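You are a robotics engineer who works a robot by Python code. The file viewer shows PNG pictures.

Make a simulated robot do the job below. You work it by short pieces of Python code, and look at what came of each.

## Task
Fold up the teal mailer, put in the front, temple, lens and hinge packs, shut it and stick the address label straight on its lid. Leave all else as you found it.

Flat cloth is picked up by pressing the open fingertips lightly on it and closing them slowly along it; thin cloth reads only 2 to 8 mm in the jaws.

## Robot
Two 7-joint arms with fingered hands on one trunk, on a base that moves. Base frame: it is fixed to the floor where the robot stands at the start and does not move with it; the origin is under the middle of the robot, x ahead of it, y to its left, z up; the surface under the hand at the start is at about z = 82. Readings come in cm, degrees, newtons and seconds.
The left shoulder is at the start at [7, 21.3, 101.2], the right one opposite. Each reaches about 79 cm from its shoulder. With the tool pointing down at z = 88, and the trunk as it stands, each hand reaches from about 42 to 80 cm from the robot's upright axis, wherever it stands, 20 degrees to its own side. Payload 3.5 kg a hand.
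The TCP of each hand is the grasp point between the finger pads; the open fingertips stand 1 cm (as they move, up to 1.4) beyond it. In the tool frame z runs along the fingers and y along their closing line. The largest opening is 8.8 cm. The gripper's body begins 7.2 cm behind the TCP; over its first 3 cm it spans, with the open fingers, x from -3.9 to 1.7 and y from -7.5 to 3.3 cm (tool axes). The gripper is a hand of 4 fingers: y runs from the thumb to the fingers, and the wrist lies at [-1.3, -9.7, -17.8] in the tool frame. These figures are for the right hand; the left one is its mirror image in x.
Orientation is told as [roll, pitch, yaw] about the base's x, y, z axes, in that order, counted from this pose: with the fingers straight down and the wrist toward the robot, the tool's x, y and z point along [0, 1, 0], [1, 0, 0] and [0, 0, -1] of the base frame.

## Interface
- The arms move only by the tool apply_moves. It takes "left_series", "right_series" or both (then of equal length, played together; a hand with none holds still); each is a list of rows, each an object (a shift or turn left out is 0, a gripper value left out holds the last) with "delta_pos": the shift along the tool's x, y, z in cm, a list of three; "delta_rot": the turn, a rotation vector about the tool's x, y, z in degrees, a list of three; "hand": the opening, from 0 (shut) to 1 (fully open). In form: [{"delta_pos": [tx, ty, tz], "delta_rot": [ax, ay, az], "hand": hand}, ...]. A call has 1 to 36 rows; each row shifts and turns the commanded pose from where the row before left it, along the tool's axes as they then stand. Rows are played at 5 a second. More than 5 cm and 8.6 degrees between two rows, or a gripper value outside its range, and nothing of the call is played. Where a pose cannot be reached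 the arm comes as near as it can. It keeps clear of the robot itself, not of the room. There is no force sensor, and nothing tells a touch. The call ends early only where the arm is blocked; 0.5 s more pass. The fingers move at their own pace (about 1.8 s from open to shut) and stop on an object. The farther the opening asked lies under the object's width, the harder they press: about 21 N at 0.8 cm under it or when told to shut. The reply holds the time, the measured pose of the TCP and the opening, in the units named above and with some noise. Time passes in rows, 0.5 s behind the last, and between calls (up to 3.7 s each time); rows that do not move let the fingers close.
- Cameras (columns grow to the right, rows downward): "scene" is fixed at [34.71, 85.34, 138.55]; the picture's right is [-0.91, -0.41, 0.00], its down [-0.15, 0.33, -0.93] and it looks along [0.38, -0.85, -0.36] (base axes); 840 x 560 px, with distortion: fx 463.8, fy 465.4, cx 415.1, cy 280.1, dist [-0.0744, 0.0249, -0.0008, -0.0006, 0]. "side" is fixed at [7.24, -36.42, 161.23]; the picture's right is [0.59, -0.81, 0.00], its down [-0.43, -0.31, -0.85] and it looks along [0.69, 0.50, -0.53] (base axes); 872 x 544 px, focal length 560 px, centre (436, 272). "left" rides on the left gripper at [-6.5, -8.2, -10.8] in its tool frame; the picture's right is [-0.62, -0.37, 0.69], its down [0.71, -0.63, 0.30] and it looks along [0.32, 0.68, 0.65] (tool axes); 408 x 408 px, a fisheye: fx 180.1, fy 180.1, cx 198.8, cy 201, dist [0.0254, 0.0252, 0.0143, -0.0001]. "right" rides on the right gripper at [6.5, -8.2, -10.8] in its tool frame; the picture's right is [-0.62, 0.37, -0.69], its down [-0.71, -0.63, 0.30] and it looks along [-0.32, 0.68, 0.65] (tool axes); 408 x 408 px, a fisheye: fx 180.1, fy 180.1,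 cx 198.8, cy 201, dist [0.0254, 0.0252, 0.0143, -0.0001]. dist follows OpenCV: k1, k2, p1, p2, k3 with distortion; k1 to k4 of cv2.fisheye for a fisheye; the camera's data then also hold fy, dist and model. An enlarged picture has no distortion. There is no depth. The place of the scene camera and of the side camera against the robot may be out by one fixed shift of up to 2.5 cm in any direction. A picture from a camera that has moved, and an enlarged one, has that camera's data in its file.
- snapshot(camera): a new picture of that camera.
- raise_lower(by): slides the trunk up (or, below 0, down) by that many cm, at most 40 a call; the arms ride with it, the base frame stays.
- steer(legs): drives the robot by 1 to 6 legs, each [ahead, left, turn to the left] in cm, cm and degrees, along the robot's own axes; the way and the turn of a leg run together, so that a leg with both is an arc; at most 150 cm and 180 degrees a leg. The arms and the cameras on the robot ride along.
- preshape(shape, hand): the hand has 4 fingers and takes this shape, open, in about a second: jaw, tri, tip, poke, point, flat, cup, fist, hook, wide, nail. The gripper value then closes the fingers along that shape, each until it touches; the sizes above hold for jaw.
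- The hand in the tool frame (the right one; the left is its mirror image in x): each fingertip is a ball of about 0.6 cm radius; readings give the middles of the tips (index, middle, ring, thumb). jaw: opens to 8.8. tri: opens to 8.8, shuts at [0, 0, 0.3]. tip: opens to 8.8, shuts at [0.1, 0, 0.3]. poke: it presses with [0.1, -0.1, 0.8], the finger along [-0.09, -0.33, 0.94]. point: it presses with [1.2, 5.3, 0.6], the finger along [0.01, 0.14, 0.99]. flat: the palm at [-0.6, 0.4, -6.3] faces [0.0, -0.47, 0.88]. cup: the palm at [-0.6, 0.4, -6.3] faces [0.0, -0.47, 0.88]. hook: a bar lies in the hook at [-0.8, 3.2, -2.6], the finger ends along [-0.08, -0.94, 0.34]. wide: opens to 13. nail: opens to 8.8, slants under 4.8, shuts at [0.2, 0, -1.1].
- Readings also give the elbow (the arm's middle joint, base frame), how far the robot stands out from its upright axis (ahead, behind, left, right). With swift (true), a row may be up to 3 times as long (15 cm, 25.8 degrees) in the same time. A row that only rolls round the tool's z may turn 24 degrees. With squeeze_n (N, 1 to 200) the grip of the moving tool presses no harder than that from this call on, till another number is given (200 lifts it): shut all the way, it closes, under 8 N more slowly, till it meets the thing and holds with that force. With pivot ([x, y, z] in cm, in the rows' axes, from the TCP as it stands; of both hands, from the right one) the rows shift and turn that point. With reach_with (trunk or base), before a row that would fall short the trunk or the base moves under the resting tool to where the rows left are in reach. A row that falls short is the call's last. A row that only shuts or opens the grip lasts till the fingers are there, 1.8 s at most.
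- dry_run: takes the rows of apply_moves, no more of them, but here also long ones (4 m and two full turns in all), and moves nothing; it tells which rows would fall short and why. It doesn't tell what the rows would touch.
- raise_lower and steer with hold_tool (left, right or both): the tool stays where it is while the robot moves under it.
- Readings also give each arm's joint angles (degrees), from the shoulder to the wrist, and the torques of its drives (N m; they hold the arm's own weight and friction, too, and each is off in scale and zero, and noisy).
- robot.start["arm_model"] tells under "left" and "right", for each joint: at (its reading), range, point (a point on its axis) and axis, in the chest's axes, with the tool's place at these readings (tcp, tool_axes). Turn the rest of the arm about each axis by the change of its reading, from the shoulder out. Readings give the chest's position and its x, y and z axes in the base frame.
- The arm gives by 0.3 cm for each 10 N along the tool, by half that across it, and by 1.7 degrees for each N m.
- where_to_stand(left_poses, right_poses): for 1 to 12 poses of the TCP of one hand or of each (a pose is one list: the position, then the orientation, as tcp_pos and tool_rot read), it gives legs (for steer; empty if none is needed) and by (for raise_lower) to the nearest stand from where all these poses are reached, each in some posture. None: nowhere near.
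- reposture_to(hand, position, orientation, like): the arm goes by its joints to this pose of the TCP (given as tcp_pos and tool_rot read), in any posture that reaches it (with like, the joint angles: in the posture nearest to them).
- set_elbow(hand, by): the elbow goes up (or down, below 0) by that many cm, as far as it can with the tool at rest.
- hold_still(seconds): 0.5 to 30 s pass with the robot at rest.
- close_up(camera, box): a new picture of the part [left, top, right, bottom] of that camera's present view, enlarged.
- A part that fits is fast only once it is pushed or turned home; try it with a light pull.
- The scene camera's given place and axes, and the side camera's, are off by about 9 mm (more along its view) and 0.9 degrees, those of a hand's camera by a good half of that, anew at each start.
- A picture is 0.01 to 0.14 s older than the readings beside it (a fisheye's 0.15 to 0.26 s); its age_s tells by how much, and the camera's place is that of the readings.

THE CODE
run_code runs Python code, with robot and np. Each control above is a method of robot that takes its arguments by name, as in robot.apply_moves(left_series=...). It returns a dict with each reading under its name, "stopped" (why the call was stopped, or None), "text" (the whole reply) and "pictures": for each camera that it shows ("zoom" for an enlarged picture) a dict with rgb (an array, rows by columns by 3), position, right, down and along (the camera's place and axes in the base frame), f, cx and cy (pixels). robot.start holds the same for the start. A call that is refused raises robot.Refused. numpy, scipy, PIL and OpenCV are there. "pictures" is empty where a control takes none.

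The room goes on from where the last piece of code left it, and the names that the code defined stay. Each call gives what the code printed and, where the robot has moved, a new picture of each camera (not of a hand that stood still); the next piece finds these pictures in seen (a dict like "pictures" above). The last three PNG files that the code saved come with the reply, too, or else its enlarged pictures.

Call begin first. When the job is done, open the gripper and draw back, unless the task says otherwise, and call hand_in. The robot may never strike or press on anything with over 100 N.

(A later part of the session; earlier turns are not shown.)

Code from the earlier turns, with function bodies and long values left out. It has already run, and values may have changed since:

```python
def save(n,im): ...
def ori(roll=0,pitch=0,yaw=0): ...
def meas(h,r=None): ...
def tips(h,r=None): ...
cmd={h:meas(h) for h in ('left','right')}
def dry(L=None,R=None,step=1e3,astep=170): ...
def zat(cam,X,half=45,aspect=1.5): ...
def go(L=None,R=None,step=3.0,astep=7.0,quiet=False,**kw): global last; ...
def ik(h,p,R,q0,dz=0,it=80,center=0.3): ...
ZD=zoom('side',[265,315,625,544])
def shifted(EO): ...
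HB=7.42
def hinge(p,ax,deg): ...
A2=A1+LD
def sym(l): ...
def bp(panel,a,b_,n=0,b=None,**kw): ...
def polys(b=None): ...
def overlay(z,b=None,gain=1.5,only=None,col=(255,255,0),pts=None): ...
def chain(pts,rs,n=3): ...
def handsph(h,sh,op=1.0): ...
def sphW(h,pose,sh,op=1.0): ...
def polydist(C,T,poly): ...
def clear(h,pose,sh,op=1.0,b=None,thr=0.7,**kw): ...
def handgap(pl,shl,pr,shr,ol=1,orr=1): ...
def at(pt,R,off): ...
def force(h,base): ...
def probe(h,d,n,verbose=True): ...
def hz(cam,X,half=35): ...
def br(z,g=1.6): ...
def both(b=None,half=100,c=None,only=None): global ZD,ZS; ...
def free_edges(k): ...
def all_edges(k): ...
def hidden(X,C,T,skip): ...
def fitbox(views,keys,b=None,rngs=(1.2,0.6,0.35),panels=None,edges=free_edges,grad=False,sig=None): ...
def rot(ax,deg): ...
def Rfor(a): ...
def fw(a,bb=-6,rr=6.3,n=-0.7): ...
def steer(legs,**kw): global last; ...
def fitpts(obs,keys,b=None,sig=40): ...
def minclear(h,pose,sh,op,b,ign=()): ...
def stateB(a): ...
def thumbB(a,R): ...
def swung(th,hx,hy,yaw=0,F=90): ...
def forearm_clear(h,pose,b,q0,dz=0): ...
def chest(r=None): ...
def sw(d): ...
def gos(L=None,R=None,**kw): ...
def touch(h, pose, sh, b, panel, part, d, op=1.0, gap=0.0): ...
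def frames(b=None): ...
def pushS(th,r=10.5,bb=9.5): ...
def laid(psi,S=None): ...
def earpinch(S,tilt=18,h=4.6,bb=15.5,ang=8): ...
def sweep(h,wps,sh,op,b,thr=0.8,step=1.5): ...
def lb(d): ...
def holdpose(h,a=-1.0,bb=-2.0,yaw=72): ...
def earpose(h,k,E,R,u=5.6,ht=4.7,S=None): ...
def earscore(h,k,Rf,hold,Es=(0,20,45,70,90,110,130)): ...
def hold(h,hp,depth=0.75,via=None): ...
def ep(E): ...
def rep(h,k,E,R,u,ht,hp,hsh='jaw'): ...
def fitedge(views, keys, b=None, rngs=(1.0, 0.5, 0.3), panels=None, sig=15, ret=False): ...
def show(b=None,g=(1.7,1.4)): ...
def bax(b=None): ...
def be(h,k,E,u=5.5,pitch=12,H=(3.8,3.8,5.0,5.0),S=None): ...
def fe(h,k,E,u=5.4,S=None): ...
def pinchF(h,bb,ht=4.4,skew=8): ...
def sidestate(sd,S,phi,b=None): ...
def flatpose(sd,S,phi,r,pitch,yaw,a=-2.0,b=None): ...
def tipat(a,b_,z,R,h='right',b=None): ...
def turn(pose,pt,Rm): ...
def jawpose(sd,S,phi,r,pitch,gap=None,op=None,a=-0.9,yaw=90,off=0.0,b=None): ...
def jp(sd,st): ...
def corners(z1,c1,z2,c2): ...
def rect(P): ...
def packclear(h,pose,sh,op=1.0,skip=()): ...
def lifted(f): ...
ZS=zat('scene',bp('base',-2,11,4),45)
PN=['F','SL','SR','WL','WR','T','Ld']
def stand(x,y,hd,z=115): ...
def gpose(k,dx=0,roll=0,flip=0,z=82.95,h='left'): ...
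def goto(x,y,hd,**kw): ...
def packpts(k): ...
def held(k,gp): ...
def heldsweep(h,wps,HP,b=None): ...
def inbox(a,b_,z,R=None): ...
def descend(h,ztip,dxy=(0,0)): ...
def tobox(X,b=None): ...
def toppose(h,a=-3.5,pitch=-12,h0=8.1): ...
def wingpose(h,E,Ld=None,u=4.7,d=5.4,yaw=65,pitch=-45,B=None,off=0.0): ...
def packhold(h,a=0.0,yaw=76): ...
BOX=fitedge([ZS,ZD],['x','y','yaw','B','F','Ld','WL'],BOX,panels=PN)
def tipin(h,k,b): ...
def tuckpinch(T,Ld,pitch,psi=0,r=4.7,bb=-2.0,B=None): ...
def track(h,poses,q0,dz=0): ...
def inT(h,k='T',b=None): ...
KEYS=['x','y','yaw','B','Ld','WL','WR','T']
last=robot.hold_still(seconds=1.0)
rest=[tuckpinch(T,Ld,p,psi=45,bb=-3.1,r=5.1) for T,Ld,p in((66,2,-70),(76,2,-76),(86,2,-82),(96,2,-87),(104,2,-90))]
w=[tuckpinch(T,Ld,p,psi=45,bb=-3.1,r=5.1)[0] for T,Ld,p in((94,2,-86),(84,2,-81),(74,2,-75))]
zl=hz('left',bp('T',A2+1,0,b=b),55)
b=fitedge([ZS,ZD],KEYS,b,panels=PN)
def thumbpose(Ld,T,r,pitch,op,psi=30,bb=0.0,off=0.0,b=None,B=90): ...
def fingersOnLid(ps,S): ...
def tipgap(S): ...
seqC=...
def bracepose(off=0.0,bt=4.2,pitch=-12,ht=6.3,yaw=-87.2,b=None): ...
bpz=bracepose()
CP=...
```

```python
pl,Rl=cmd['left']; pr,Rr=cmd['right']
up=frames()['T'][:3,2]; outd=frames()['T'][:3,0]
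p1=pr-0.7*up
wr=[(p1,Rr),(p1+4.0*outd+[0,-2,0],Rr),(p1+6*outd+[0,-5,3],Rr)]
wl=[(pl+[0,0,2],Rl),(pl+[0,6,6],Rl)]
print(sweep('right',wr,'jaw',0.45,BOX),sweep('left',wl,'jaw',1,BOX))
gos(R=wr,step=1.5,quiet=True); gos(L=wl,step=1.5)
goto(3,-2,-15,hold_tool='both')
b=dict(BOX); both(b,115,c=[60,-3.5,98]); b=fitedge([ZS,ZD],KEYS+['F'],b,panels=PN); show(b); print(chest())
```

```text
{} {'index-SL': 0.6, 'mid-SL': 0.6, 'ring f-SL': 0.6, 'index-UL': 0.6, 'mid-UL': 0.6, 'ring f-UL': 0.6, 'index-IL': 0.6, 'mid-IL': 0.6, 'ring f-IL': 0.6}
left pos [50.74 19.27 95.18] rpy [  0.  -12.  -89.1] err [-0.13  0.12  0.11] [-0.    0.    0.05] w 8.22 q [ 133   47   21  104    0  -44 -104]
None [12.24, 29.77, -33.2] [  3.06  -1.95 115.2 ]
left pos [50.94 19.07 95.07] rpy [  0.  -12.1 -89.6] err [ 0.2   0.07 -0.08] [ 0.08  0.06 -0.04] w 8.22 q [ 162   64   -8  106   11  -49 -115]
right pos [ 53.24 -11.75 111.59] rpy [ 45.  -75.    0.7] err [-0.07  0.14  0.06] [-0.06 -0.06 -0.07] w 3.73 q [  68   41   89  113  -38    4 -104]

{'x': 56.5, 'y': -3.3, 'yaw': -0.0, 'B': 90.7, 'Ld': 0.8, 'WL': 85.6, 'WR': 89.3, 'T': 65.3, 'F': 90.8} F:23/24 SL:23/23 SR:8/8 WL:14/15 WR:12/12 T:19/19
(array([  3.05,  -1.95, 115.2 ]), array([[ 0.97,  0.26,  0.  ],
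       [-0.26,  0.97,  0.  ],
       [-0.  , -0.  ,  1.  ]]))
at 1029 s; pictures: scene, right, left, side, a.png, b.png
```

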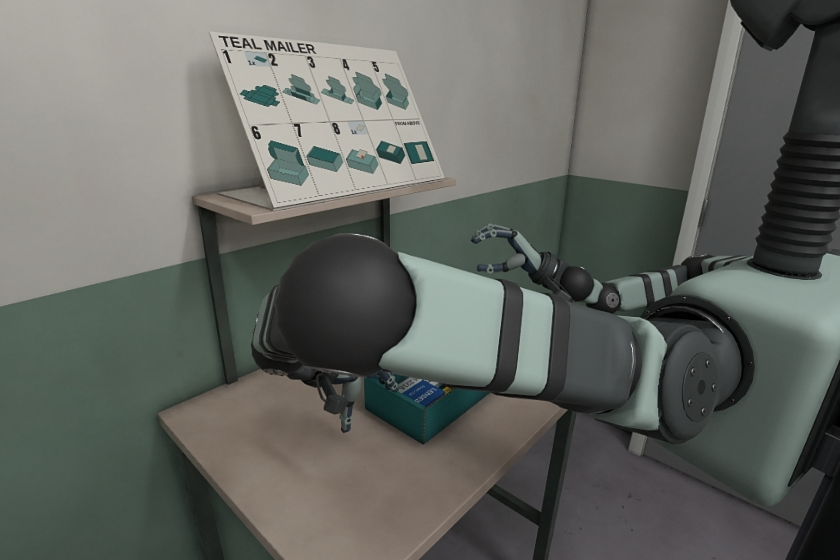

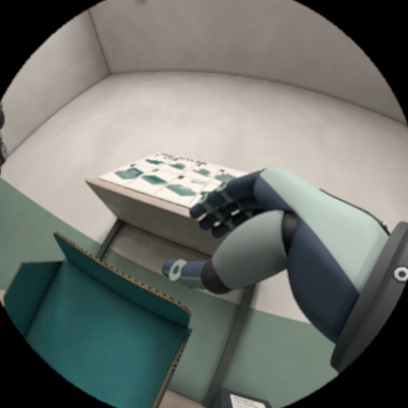

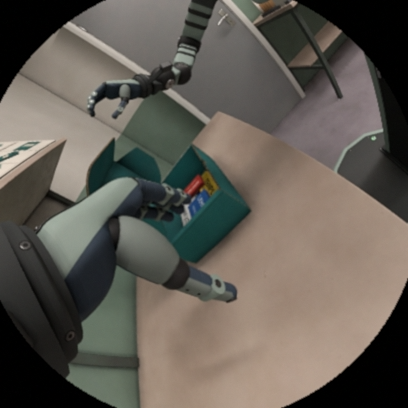

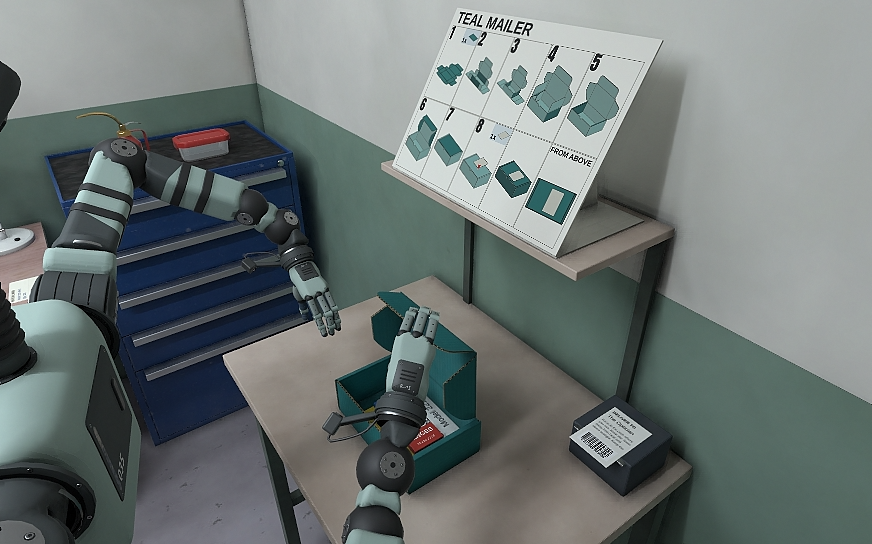

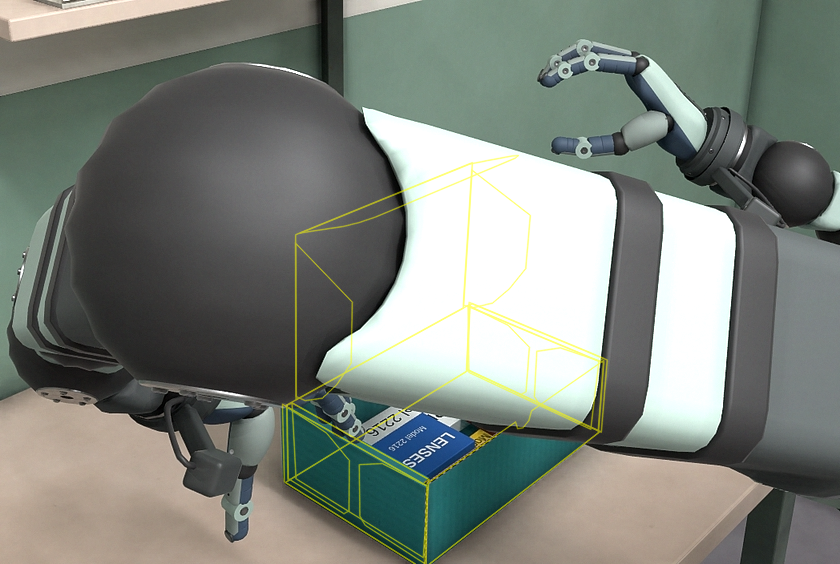

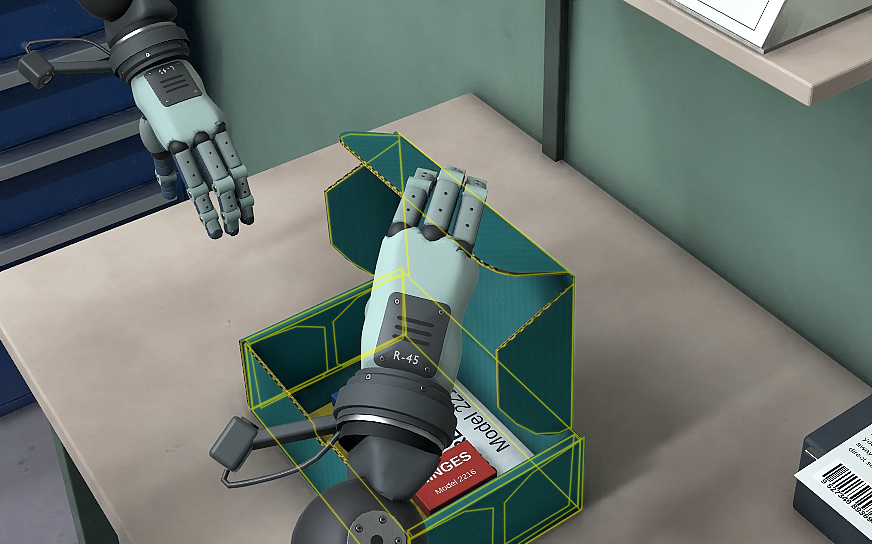

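```python
BOX.update({k:b[k] for k in KEYS+['F']})
PSI=38
seqC=[(1,65.5,4.8,0,.6),(12,68,4.7,-1,.6),(24,71,4.6,-4,.6),(36,73,4.5,-9,.6),(46,76,4.4,-17,.6),(53,85,4.3,-25,.6),(57,95,4.2,-31,.6),(60,104,4.1,-35,.6),(64,105,4.1,-39,.6),(68,104,4.1,-42,.6),(72,103,4.1,-45,.6)]
CP=[thumbpose(*s,psi=PSI) for s in seqC]
for s,(ps,S) in zip(seqC,CP): print(s,[f[2] for f in fingersOnLid(ps,S)],clear('right',ps,'jaw',ps[2],b=S,thr=0.5))
c0=CP[0][0]
app=[(np.array([54,-10,115.]),ori(0,-45,0)@rot([0,1,0],42),0.6),(c0[0]+[-2,-2,5.5],ori(0,-12,0)@rot([0,1,0],PSI)),(c0[0]+[0,0,1.2],c0[1])]
print(sweep('right',app,'jaw',0.6,BOX,thr=1.0)); print(dry(R=app+[c[0] for c in CP])[:200])
bw=bracepose(off=1.0); wl=[(np.array([60,22,95.]),ori(0,-30,-85))]
print(dry(L=wl+[(bw[0]+[2,16,3],bw[1]),bw])[:200])
gos(L=wl,step=3,quiet=True); gos(R=app,step=2.5)
b=dict(BOX); both(b,115,c=[60,-3.5,98]); b=fitedge([ZS,ZD],KEYS+['F'],b,panels=PN); show(b); print(inT('right',b=b))
```

```text
(1, 65.5, 4.8, 0, 0.6) [-2.4, -2.4, -2.4] {'thumb-T': -0.0}
(12, 68, 4.7, -1, 0.6) [-2.3, -2.2, -2.1] {'thumb-T': -0.0}
(24, 71, 4.6, -4, 0.6) [-2.0, -1.8, -1.6] {'thumb-T': -0.0}
(36, 73, 4.5, -9, 0.6) [-1.8, -1.4, -1.1] {'ring f-Ld': 0.3, 'thumb-T': -0.0}
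(46, 76, 4.4, -17, 0.6) [-1.7, -1.3, -1.0] {'ring f-Ld': 0.2, 'thumb-T': -0.0}
(53, 85, 4.3, -25, 0.6) [-1.6, -1.2, -0.9] {'ring f-Ld': 0.1, 'thumb-T': -0.0}
(57, 95, 4.2, -31, 0.6) [-1.7, -1.3, -1.1] {'ring f-Ld': 0.3, 'thumb-T': -0.0}
(60, 104, 4.1, -35, 0.6) [-1.8, -1.5, -1.2] {'ring f-Ld': 0.4, 'thumb-T': -0.0}
(64, 105, 4.1, -39, 0.6) [-1.8, -1.5, -1.2] {'ring f-Ld': 0.4, 'thumb-T': -0.0}
(68, 104, 4.1, -42, 0.6) [-1.8, -1.4, -1.2] {'ring f-Ld': 0.4, 'thumb-T': -0.0}
(72, 103, 4.1, -45, 0.6) [-1.7, -1.4, -1.1] {'thumb-F': 0.4, 'ring f-Ld': 0.3, 'thumb-T': -0.0}
{}
every row is in reach
right fingertips at the last pose, as now bent (base frame): [[60.1, 13.3, 94.3], [60.4, 11.9, 93.7], [60.3, 10.6, 93.4], [56.6, 13.9, 90.4]]
every row is in reach
left fingertips at the last pose, as now bent (base frame): [[71.7, 8.2, 88.6], [73.1, 7.8, 88.4], [74.4, 7.5, 88.8], [74.8, 17.5, 86.6]]
right pos [ 63.05  -3.48 107.99] rpy [37.8  0.   0.2] err [ 0.24 -0.03 -0.03] [-0.2  -0.    0.25] w 5.37 q [103   8  93  69  49  -2 -26]
{'x': 56.5, 'y': -3.3, 'yaw': 0.1, 'B': 88.6, 'Ld': 4.2, 'WL': 85.9, 'WR': 90.2, 'T': 63.5, 'F': 90.3} SL:3/3 WL:7/7 WR:28/31 T:27/32 F:3/3 SR:8/8
[[-1.07, 0.47, -4.77], [-1.59, -0.78, -3.94], [-1.62, -2.05, -3.45], [4.67, -0.12, -1.83]]
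at 1034 s; pictures: scene, right, left, side, a.png, b.png
```

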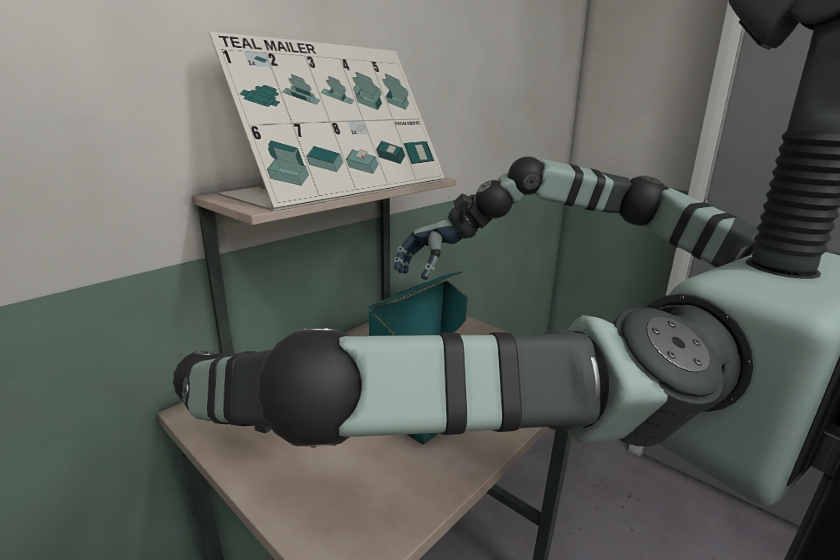

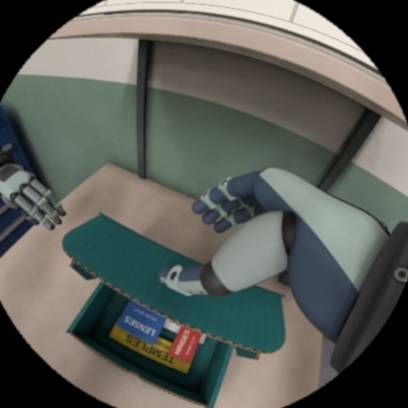

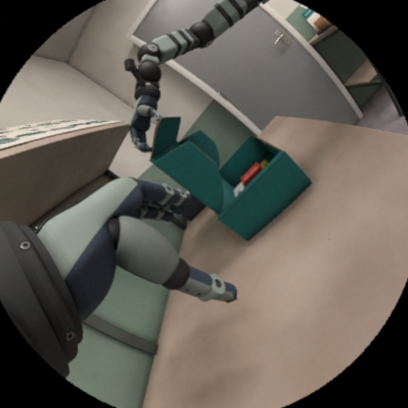

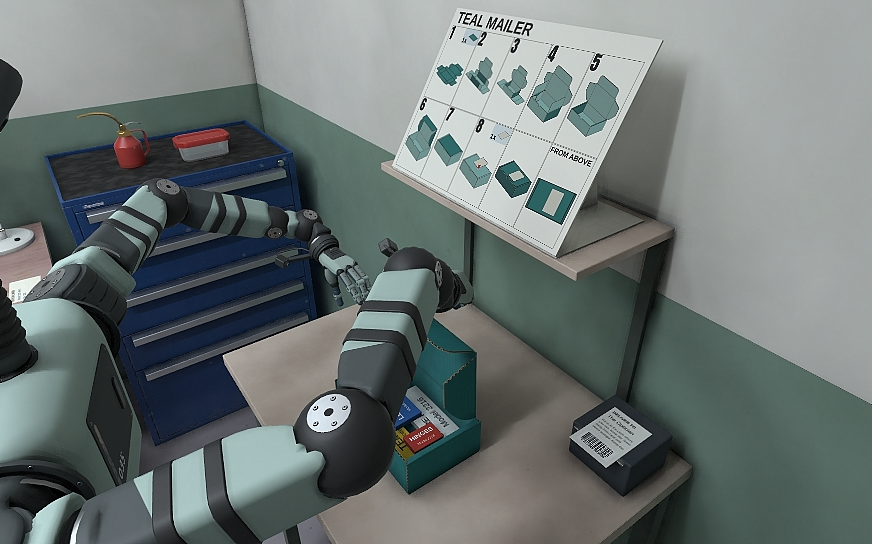

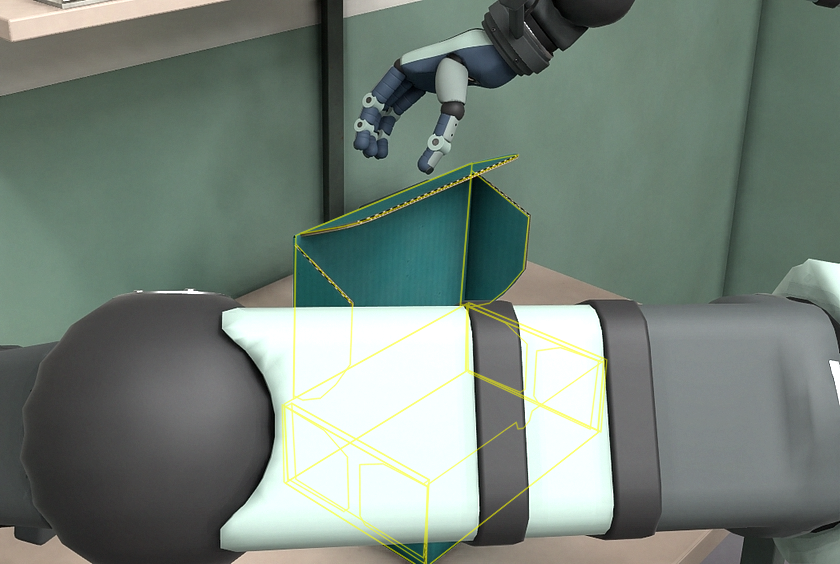

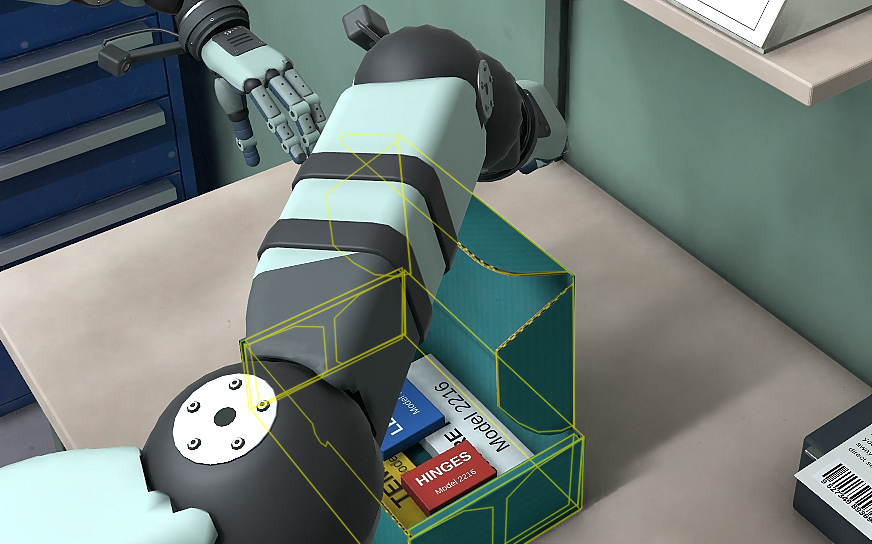

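```python
def look(b,keys=None,c=None,cams=('left',),half=60,fixhalf=100,hc=None):
    keys=keys or ['x','y','yaw','Ld','T','WL','WR']
    c=bp('Ld',A2-3,0,3,b=b) if c is None else c
    both(b,fixhalf,c=c); V=[hz(h,c if hc is None else hc,half) for h in cams]
    b=fitedge([ZS,ZD]+V,keys,b,panels=PN); show(b)
    if V: save('c.png',np.hstack([np.asarray(overlay(v,b,1.6)) for v in V]))
    return b
gos(R=[c[0] for c in CP[:2]],step=0.6,astep=3,quiet=True)
b=look(dict(BOX,Ld=12,T=68,B=90.5)); print(inT('right',b=b))
```

```text
{'x': 56.6, 'y': -3.2, 'yaw': 0.5, 'Ld': 12.0, 'T': 68.9, 'WL': 86.8, 'WR': 89.0} WL:9/9 WR:26/29 T:59/66 SL:6/6 SR:6/6 F:9/9
[[-1.82, 0.32, -2.04], [-2.11, -0.93, -1.1], [-2.0, -2.2, -0.61], [4.59, -0.12, -0.87]]
at 1036 s; pictures: scene, right, side, a.png, b.png, c.png
```

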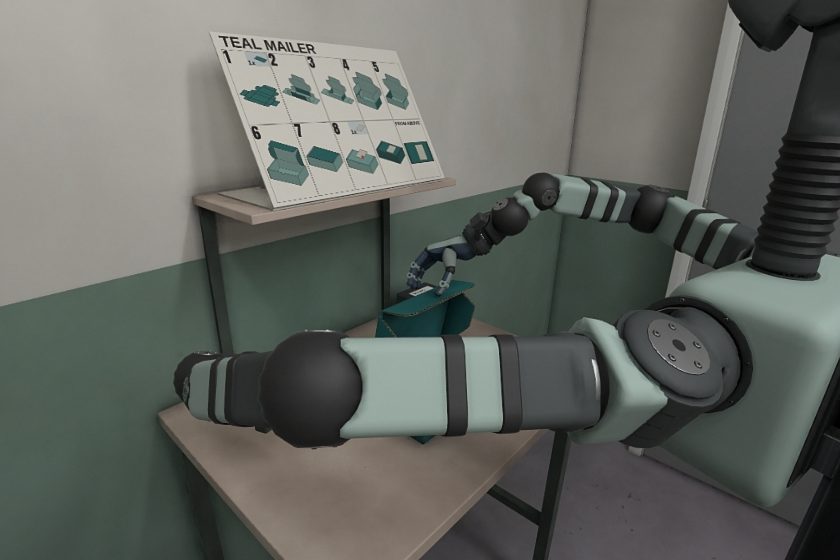

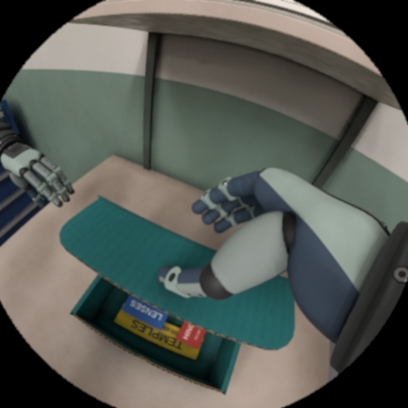

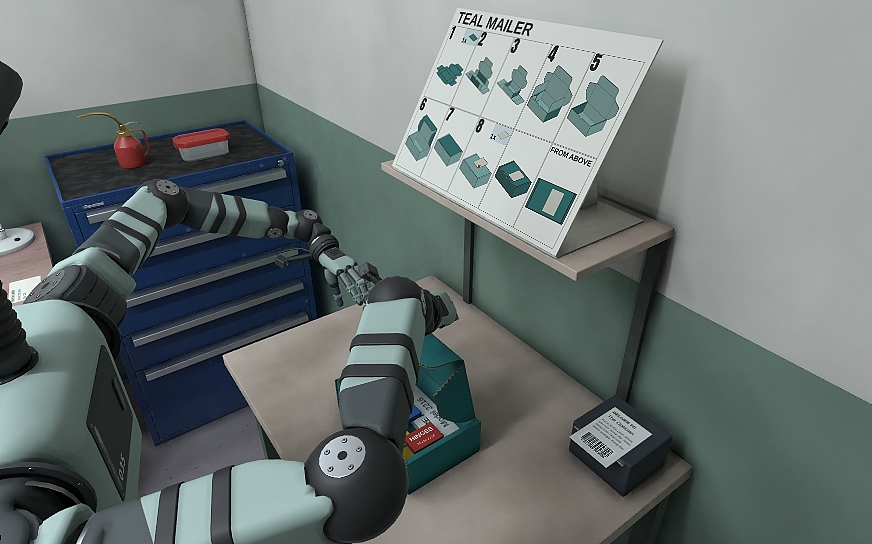

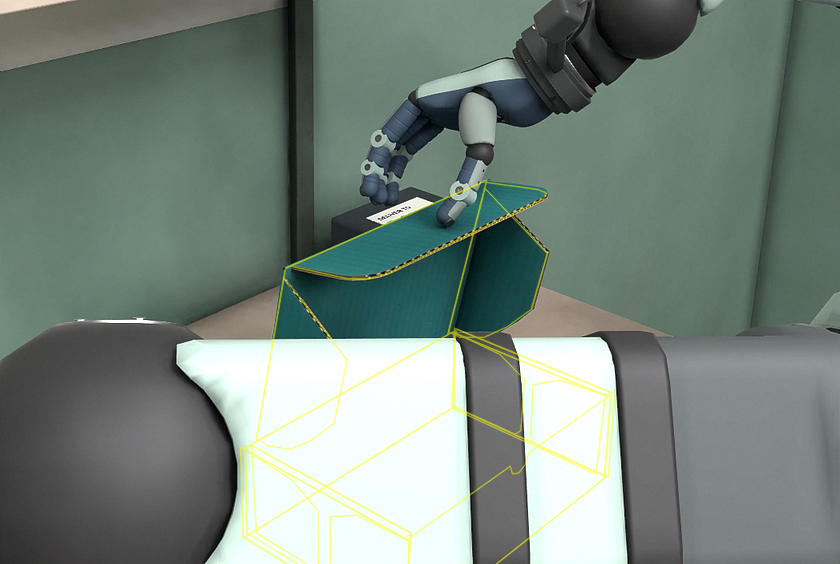

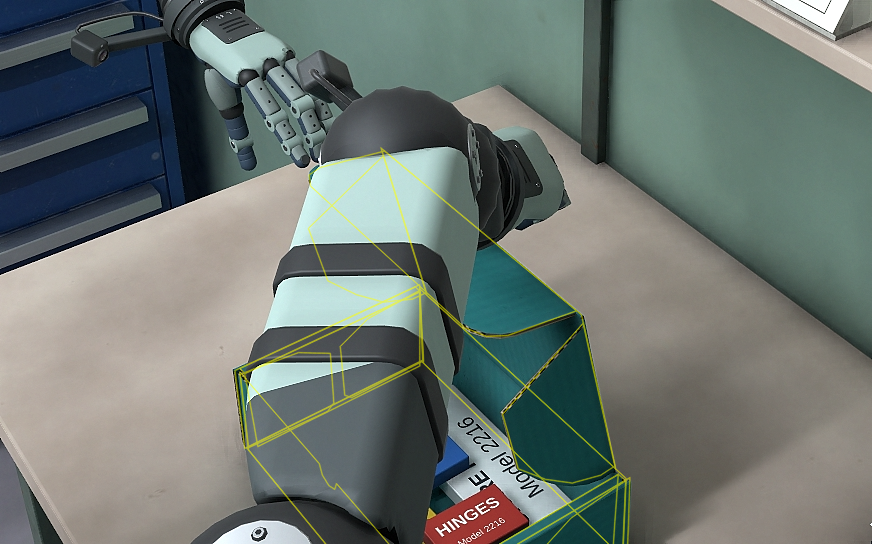

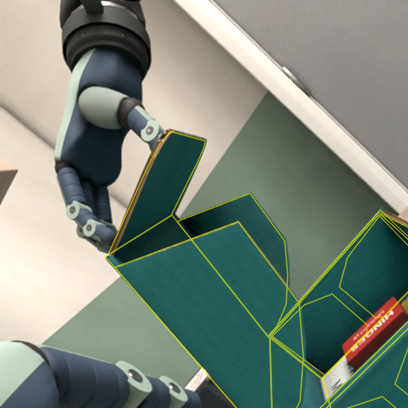

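```python
gos(R=[c[0] for c in CP[2:4]],step=0.6,astep=3)
b=look(dict(b,Ld=36,T=73),half=70); print(inT('right',b=b))
```

```text
right pos [ 54.04  -3.43 101.43] rpy [38.  -8.9 -0. ] err [-0.05  0.01  0.24] [0.   0.1  0.05] w 4.03 q [ 94  23  90 106  39  25 -22]
{'x': 56.7, 'y': -3.1, 'yaw': 0.7, 'Ld': 33.0, 'T': 80.9, 'WL': 90.9, 'WR': 88.4} SL:5/5 WR:18/18 T:21/22 F:20/24 SR:8/8 WL:3/3
[[-0.56, 0.2, 0.05], [-0.67, -0.88, 1.05], [-0.79, -2.2, 1.62], [3.98, -0.08, -1.04]]
at 1039 s; pictures: scene, right, side, a.png, b.png, c.png
```

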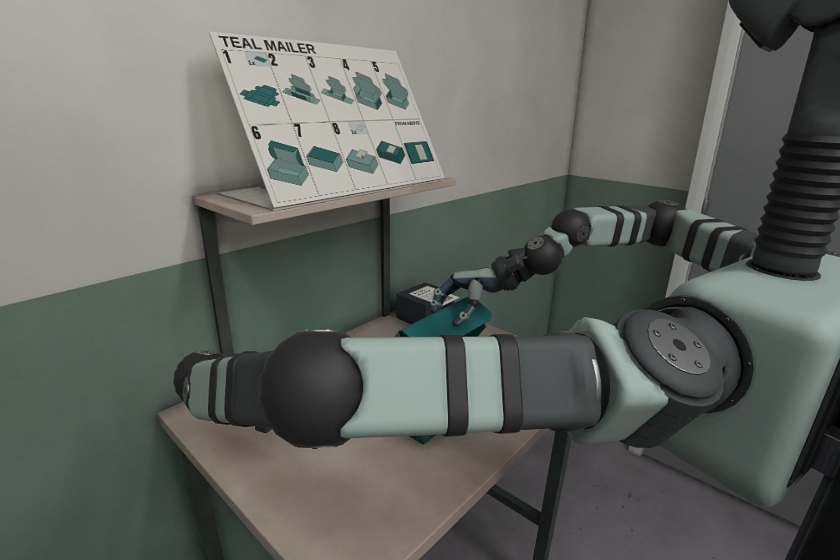

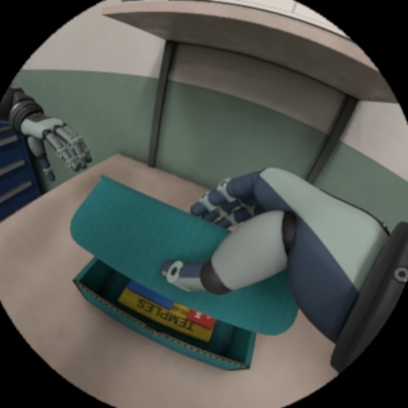

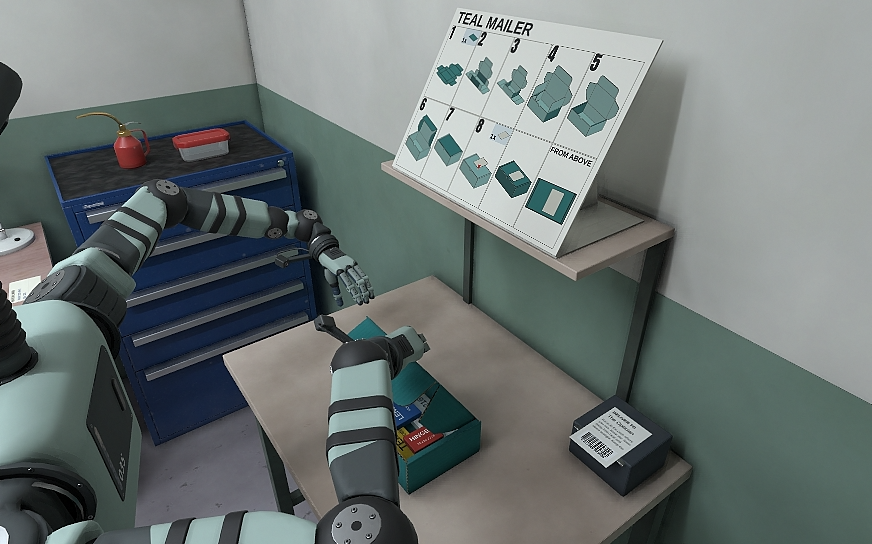

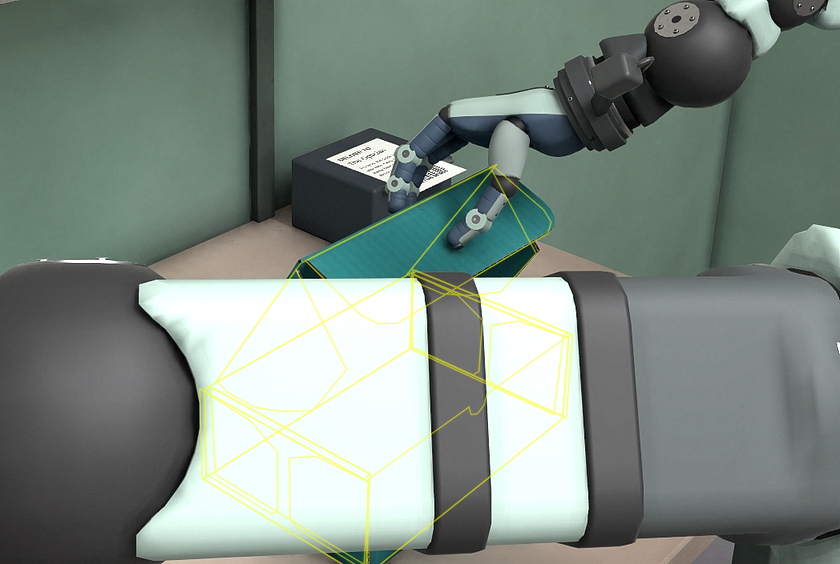

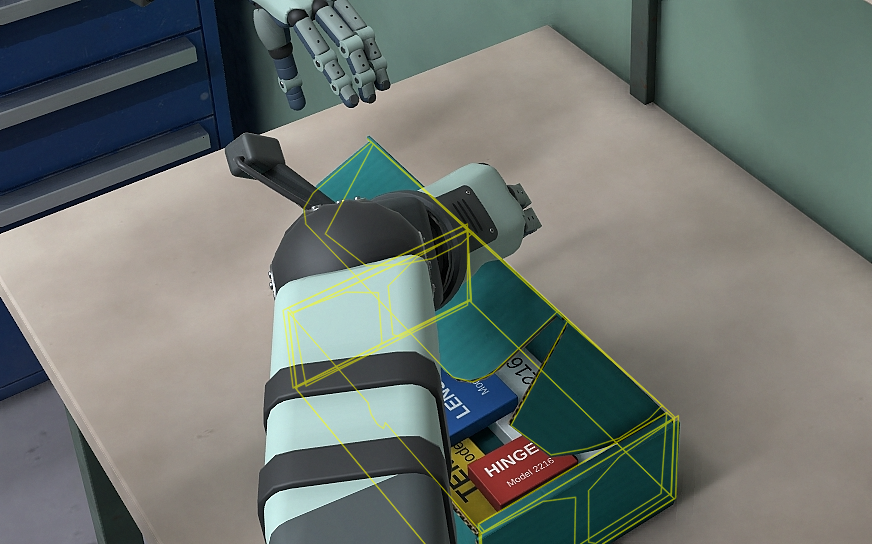

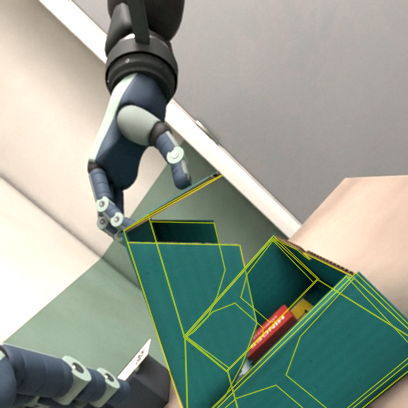

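```python
print(last['right_fingertips'],last['right_grip_width'],last['text'][:600])
print(inT('right','Ld',b))
z1=hz('left',bp('WL',20,13,b=b),50); z2=zat('side',bp('WR',20,-13,b=b),35); z3=hz('right',bp('T',A2+3,0,b=b),70)
save('a.png',br(z1['rgb'],1.6) if False else overlay(z1,b,1.8,only=['SL'])); save('b.png',overlay(z2,b,1.6,only=['base'])); save('c.png',overlay(z3,b,1.6))
```

```text
[[0.47, 2.51, 0.27], [-0.95, 2.9, 0.35], [-2.31, 3.19, -0.05], [0.1, -2.15, 0.19]] 4.03 clock: 1039.5
left_tcp_pos: [74.32, 34.56, 95.06]
left_tool_rot: [-0.1, -30.1, -102.9]
left_grip_width: 8.22
left_shape: jaw
left_fingertips: [[-0.44, 5.01, 0.17], [0.91, 5.07, 0.38], [2.29, 4.98, -0.02], [0.05, -5.02, 0.19]]
left_joint angles: [116.6, 71.0, 31.1, 73.0, -11.7, -68.2, -100.8]
left_joint torques: [11.15, -4.61, 6.21, -2.39, -1.14, -0.23, 0.08]
left_elbow: [53.76, 60.64, 117.74]
right_tcp_pos: [60.84, 12.34, 101.43]
right_tool_rot: [38.0, -8.9, -18.0]
right_grip_width: 4.03
right_shape: jaw
right_fingertips: [[0.47, 2.51, 0.27], [-0.95, 2.9, 0.35], [-2.31, 3.19, -0.05], [0.1, -2.
[[-0.14, 0.2, -0.54], [-1.14, -0.88, -0.5], [-1.73, -2.2, -0.53], [1.65, -0.08, 3.77]]
at 1039 s; pictures: a.png, b.png, c.png
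```

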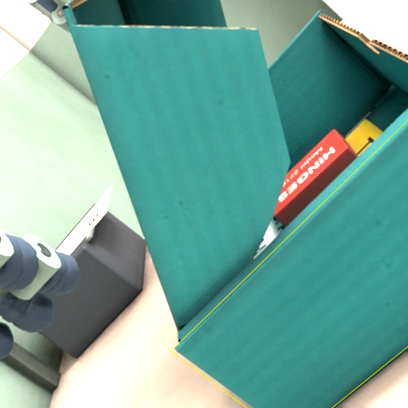

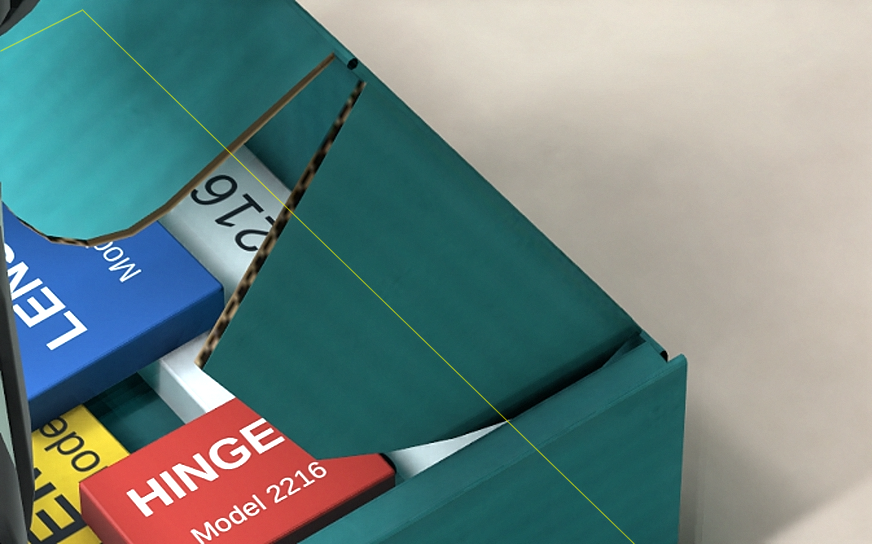

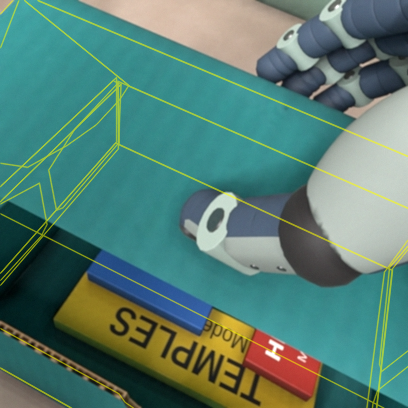

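```python
BOX.update(x=56.6,y=-3.25,yaw=0.4,Ld=33,T=80,B=90.3,WL=86,WR=89)
bw=bracepose(off=1.3,ht=6.0)
wl=[(bw[0]+[1.5,19,3],bw[1]),(bw[0]+[1.0,8,0.5],bw[1]),bw]
print(sweep('left',wl,'jaw',1,BOX,thr=1.2),handgap(bw,'jaw',meas('right'),'jaw',1,0.5))
gos(L=wl,step=2)
print([np.round(tobox(t),2).tolist() for t in tips('left')])
b=look(dict(BOX),half=80,keys=['x','y','yaw','Ld','T']); print([np.round(tobox(t,b),2).tolist() for t in tips('left')], last['right_fingertips'])
```

```text
{} (10.0, 'palm', 'ring f')
left pos [66.3   0.9  87.58] rpy [ -0.3 -12.  -86.9] err [ 0.   -0.17  0.11] [-0.02  0.29 -0.16] w 8.22 q [101  34  37  64  -8 -45 -90]
[[9.52, -0.87, 6.17], [10.87, -0.91, 5.97], [12.24, -0.67, 6.33], [9.54, 8.95, 4.06]]
{'x': 56.5, 'y': -3.2, 'yaw': 0.4, 'Ld': 34.2, 'T': 77.7} F:17/18 SL:14/14 SR:12/12 WL:6/6 T:11/14 WR:15/15
[[9.61, -0.88, 6.17], [10.96, -0.92, 5.97], [12.33, -0.68, 6.33], [9.64, 8.94, 4.06]] [[0.47, 2.36, 0.51], [-0.94, 2.44, 0.43], [-2.22, 3.08, -0.03], [0.13, -2.61, 0.18]]
at 1043 s; pictures: scene, left, side, a.png, b.png, c.png
```

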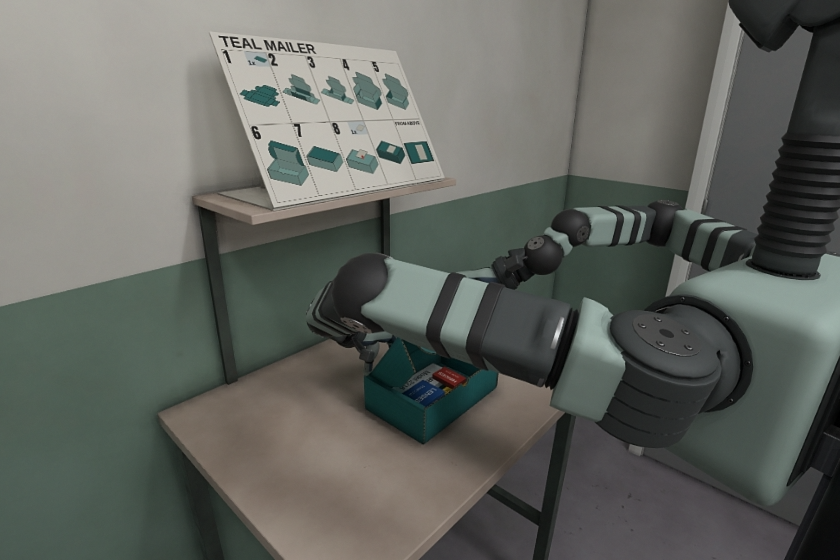

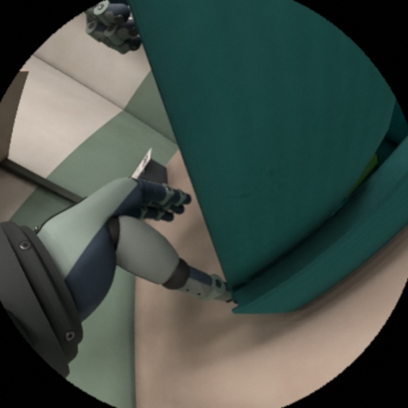

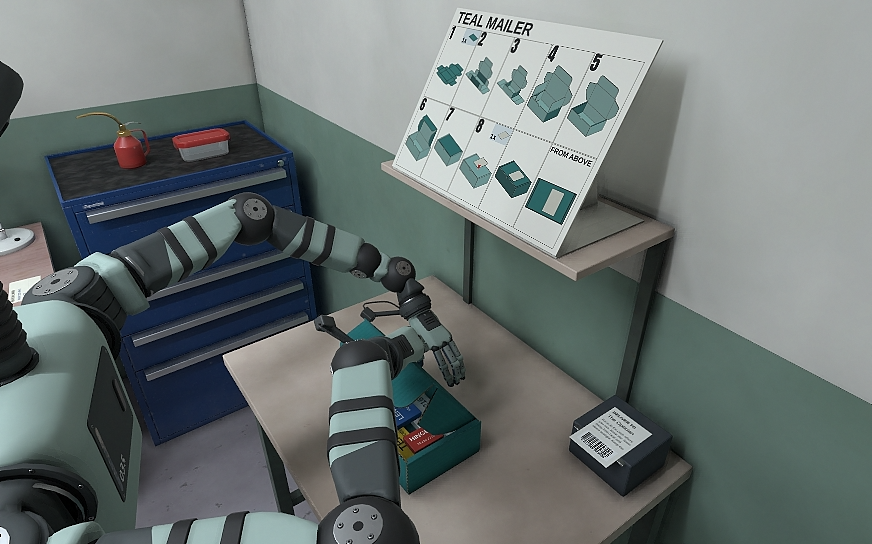

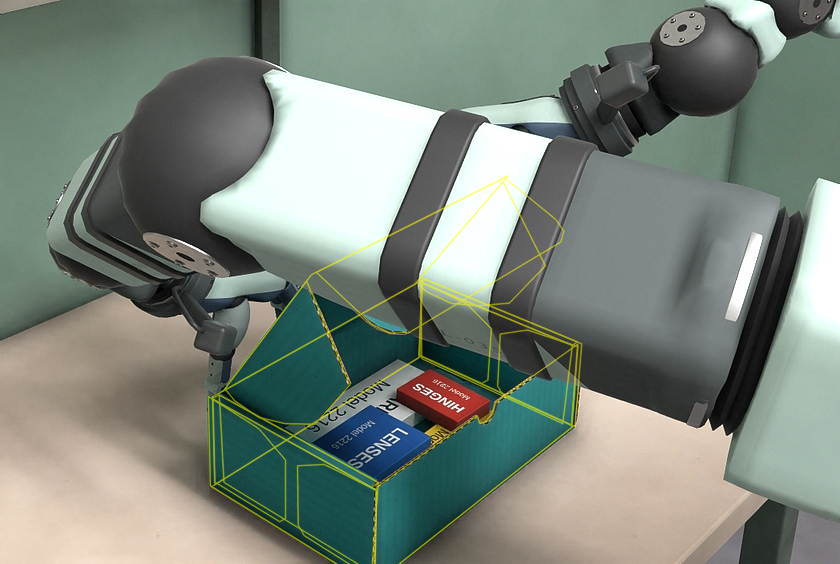

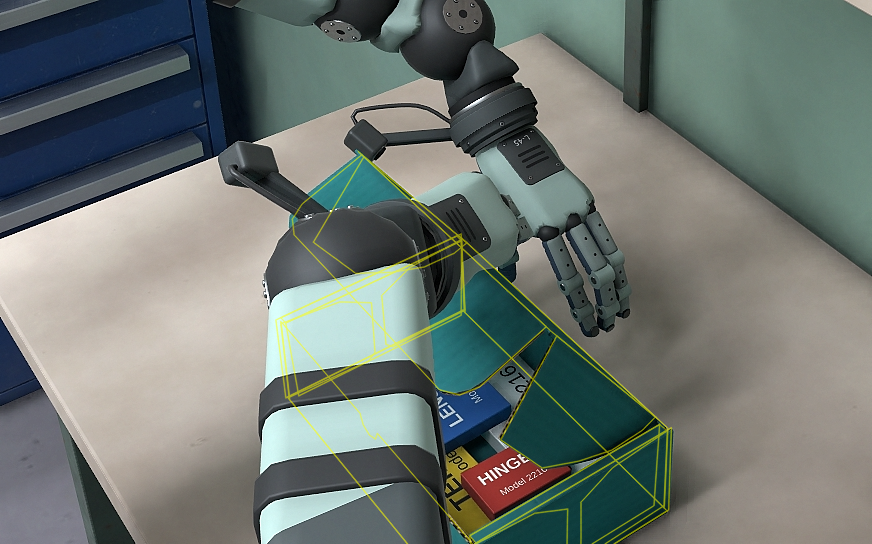

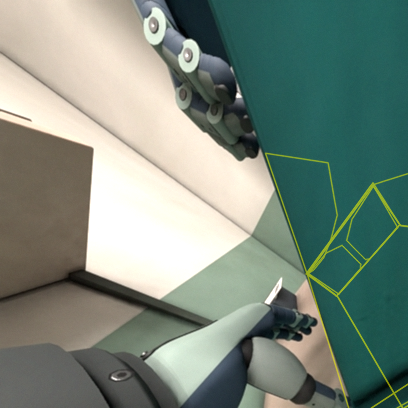

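```python
BOX.update(x=56.5,y=-3.2,yaw=0.4,Ld=34,T=78)
bw=bracepose(off=0.05,ht=6.0)
gos(L=[bw],step=0.4,quiet=True); print([np.round(tobox(t),2).tolist() for t in tips('left')])
ps,S=thumbpose(35,74,4.4,-12,0.8,psi=PSI)
print(fingersOnLid(ps,S), ps[0]-cmd['right'][0])
gos(R=[ps],step=3); print(last['right_fingertips'])
b=look(dict(BOX,Ld=35,T=74),cams=('right',),half=110,keys=['x','y','yaw','Ld','T']); print(inT('right',b=b),inT('right','Ld',b))
```

```text
[[8.25, -0.71, 6.05], [9.6, -0.75, 5.85], [10.98, -0.52, 6.22], [8.3, 9.11, 3.92]]
[[-1.1, 0.5, -3.6], [-2.0, -0.6, -3.3], [-2.5, -1.9, -3.1]] [1.12 0.14 0.5 ]
right pos [ 55.26  -3.17 101.81] rpy [ 37.8 -11.8   0.5] err [0.05 0.13 0.12] [-0.2   0.2   0.06] w 7.1 q [ 94  22  91 104  36  26 -26]
[[0.44, 4.13, 0.3], [-0.98, 4.09, 0.38], [-2.31, 4.12, 0.01], [-0.02, -4.77, 0.12]]
{'x': 56.4, 'y': -3.2, 'yaw': 0.7, 'Ld': 32.6, 'T': 77.8} F:26/38 SL:14/20 SR:17/18 WL:5/6 WR:15/15 T:15/22
[[-3.49, 0.58, 0.36], [-3.31, -0.49, 1.28], [-3.25, -1.77, 1.8], [5.32, 0.13, -0.88]] [[-1.09, 0.58, -3.34], [-1.95, -0.49, -2.96], [-2.44, -1.77, -2.8], [1.98, 0.13, 5.02]]
at 1047 s; pictures: scene, right, left, side, a.png, b.png, c.png
```

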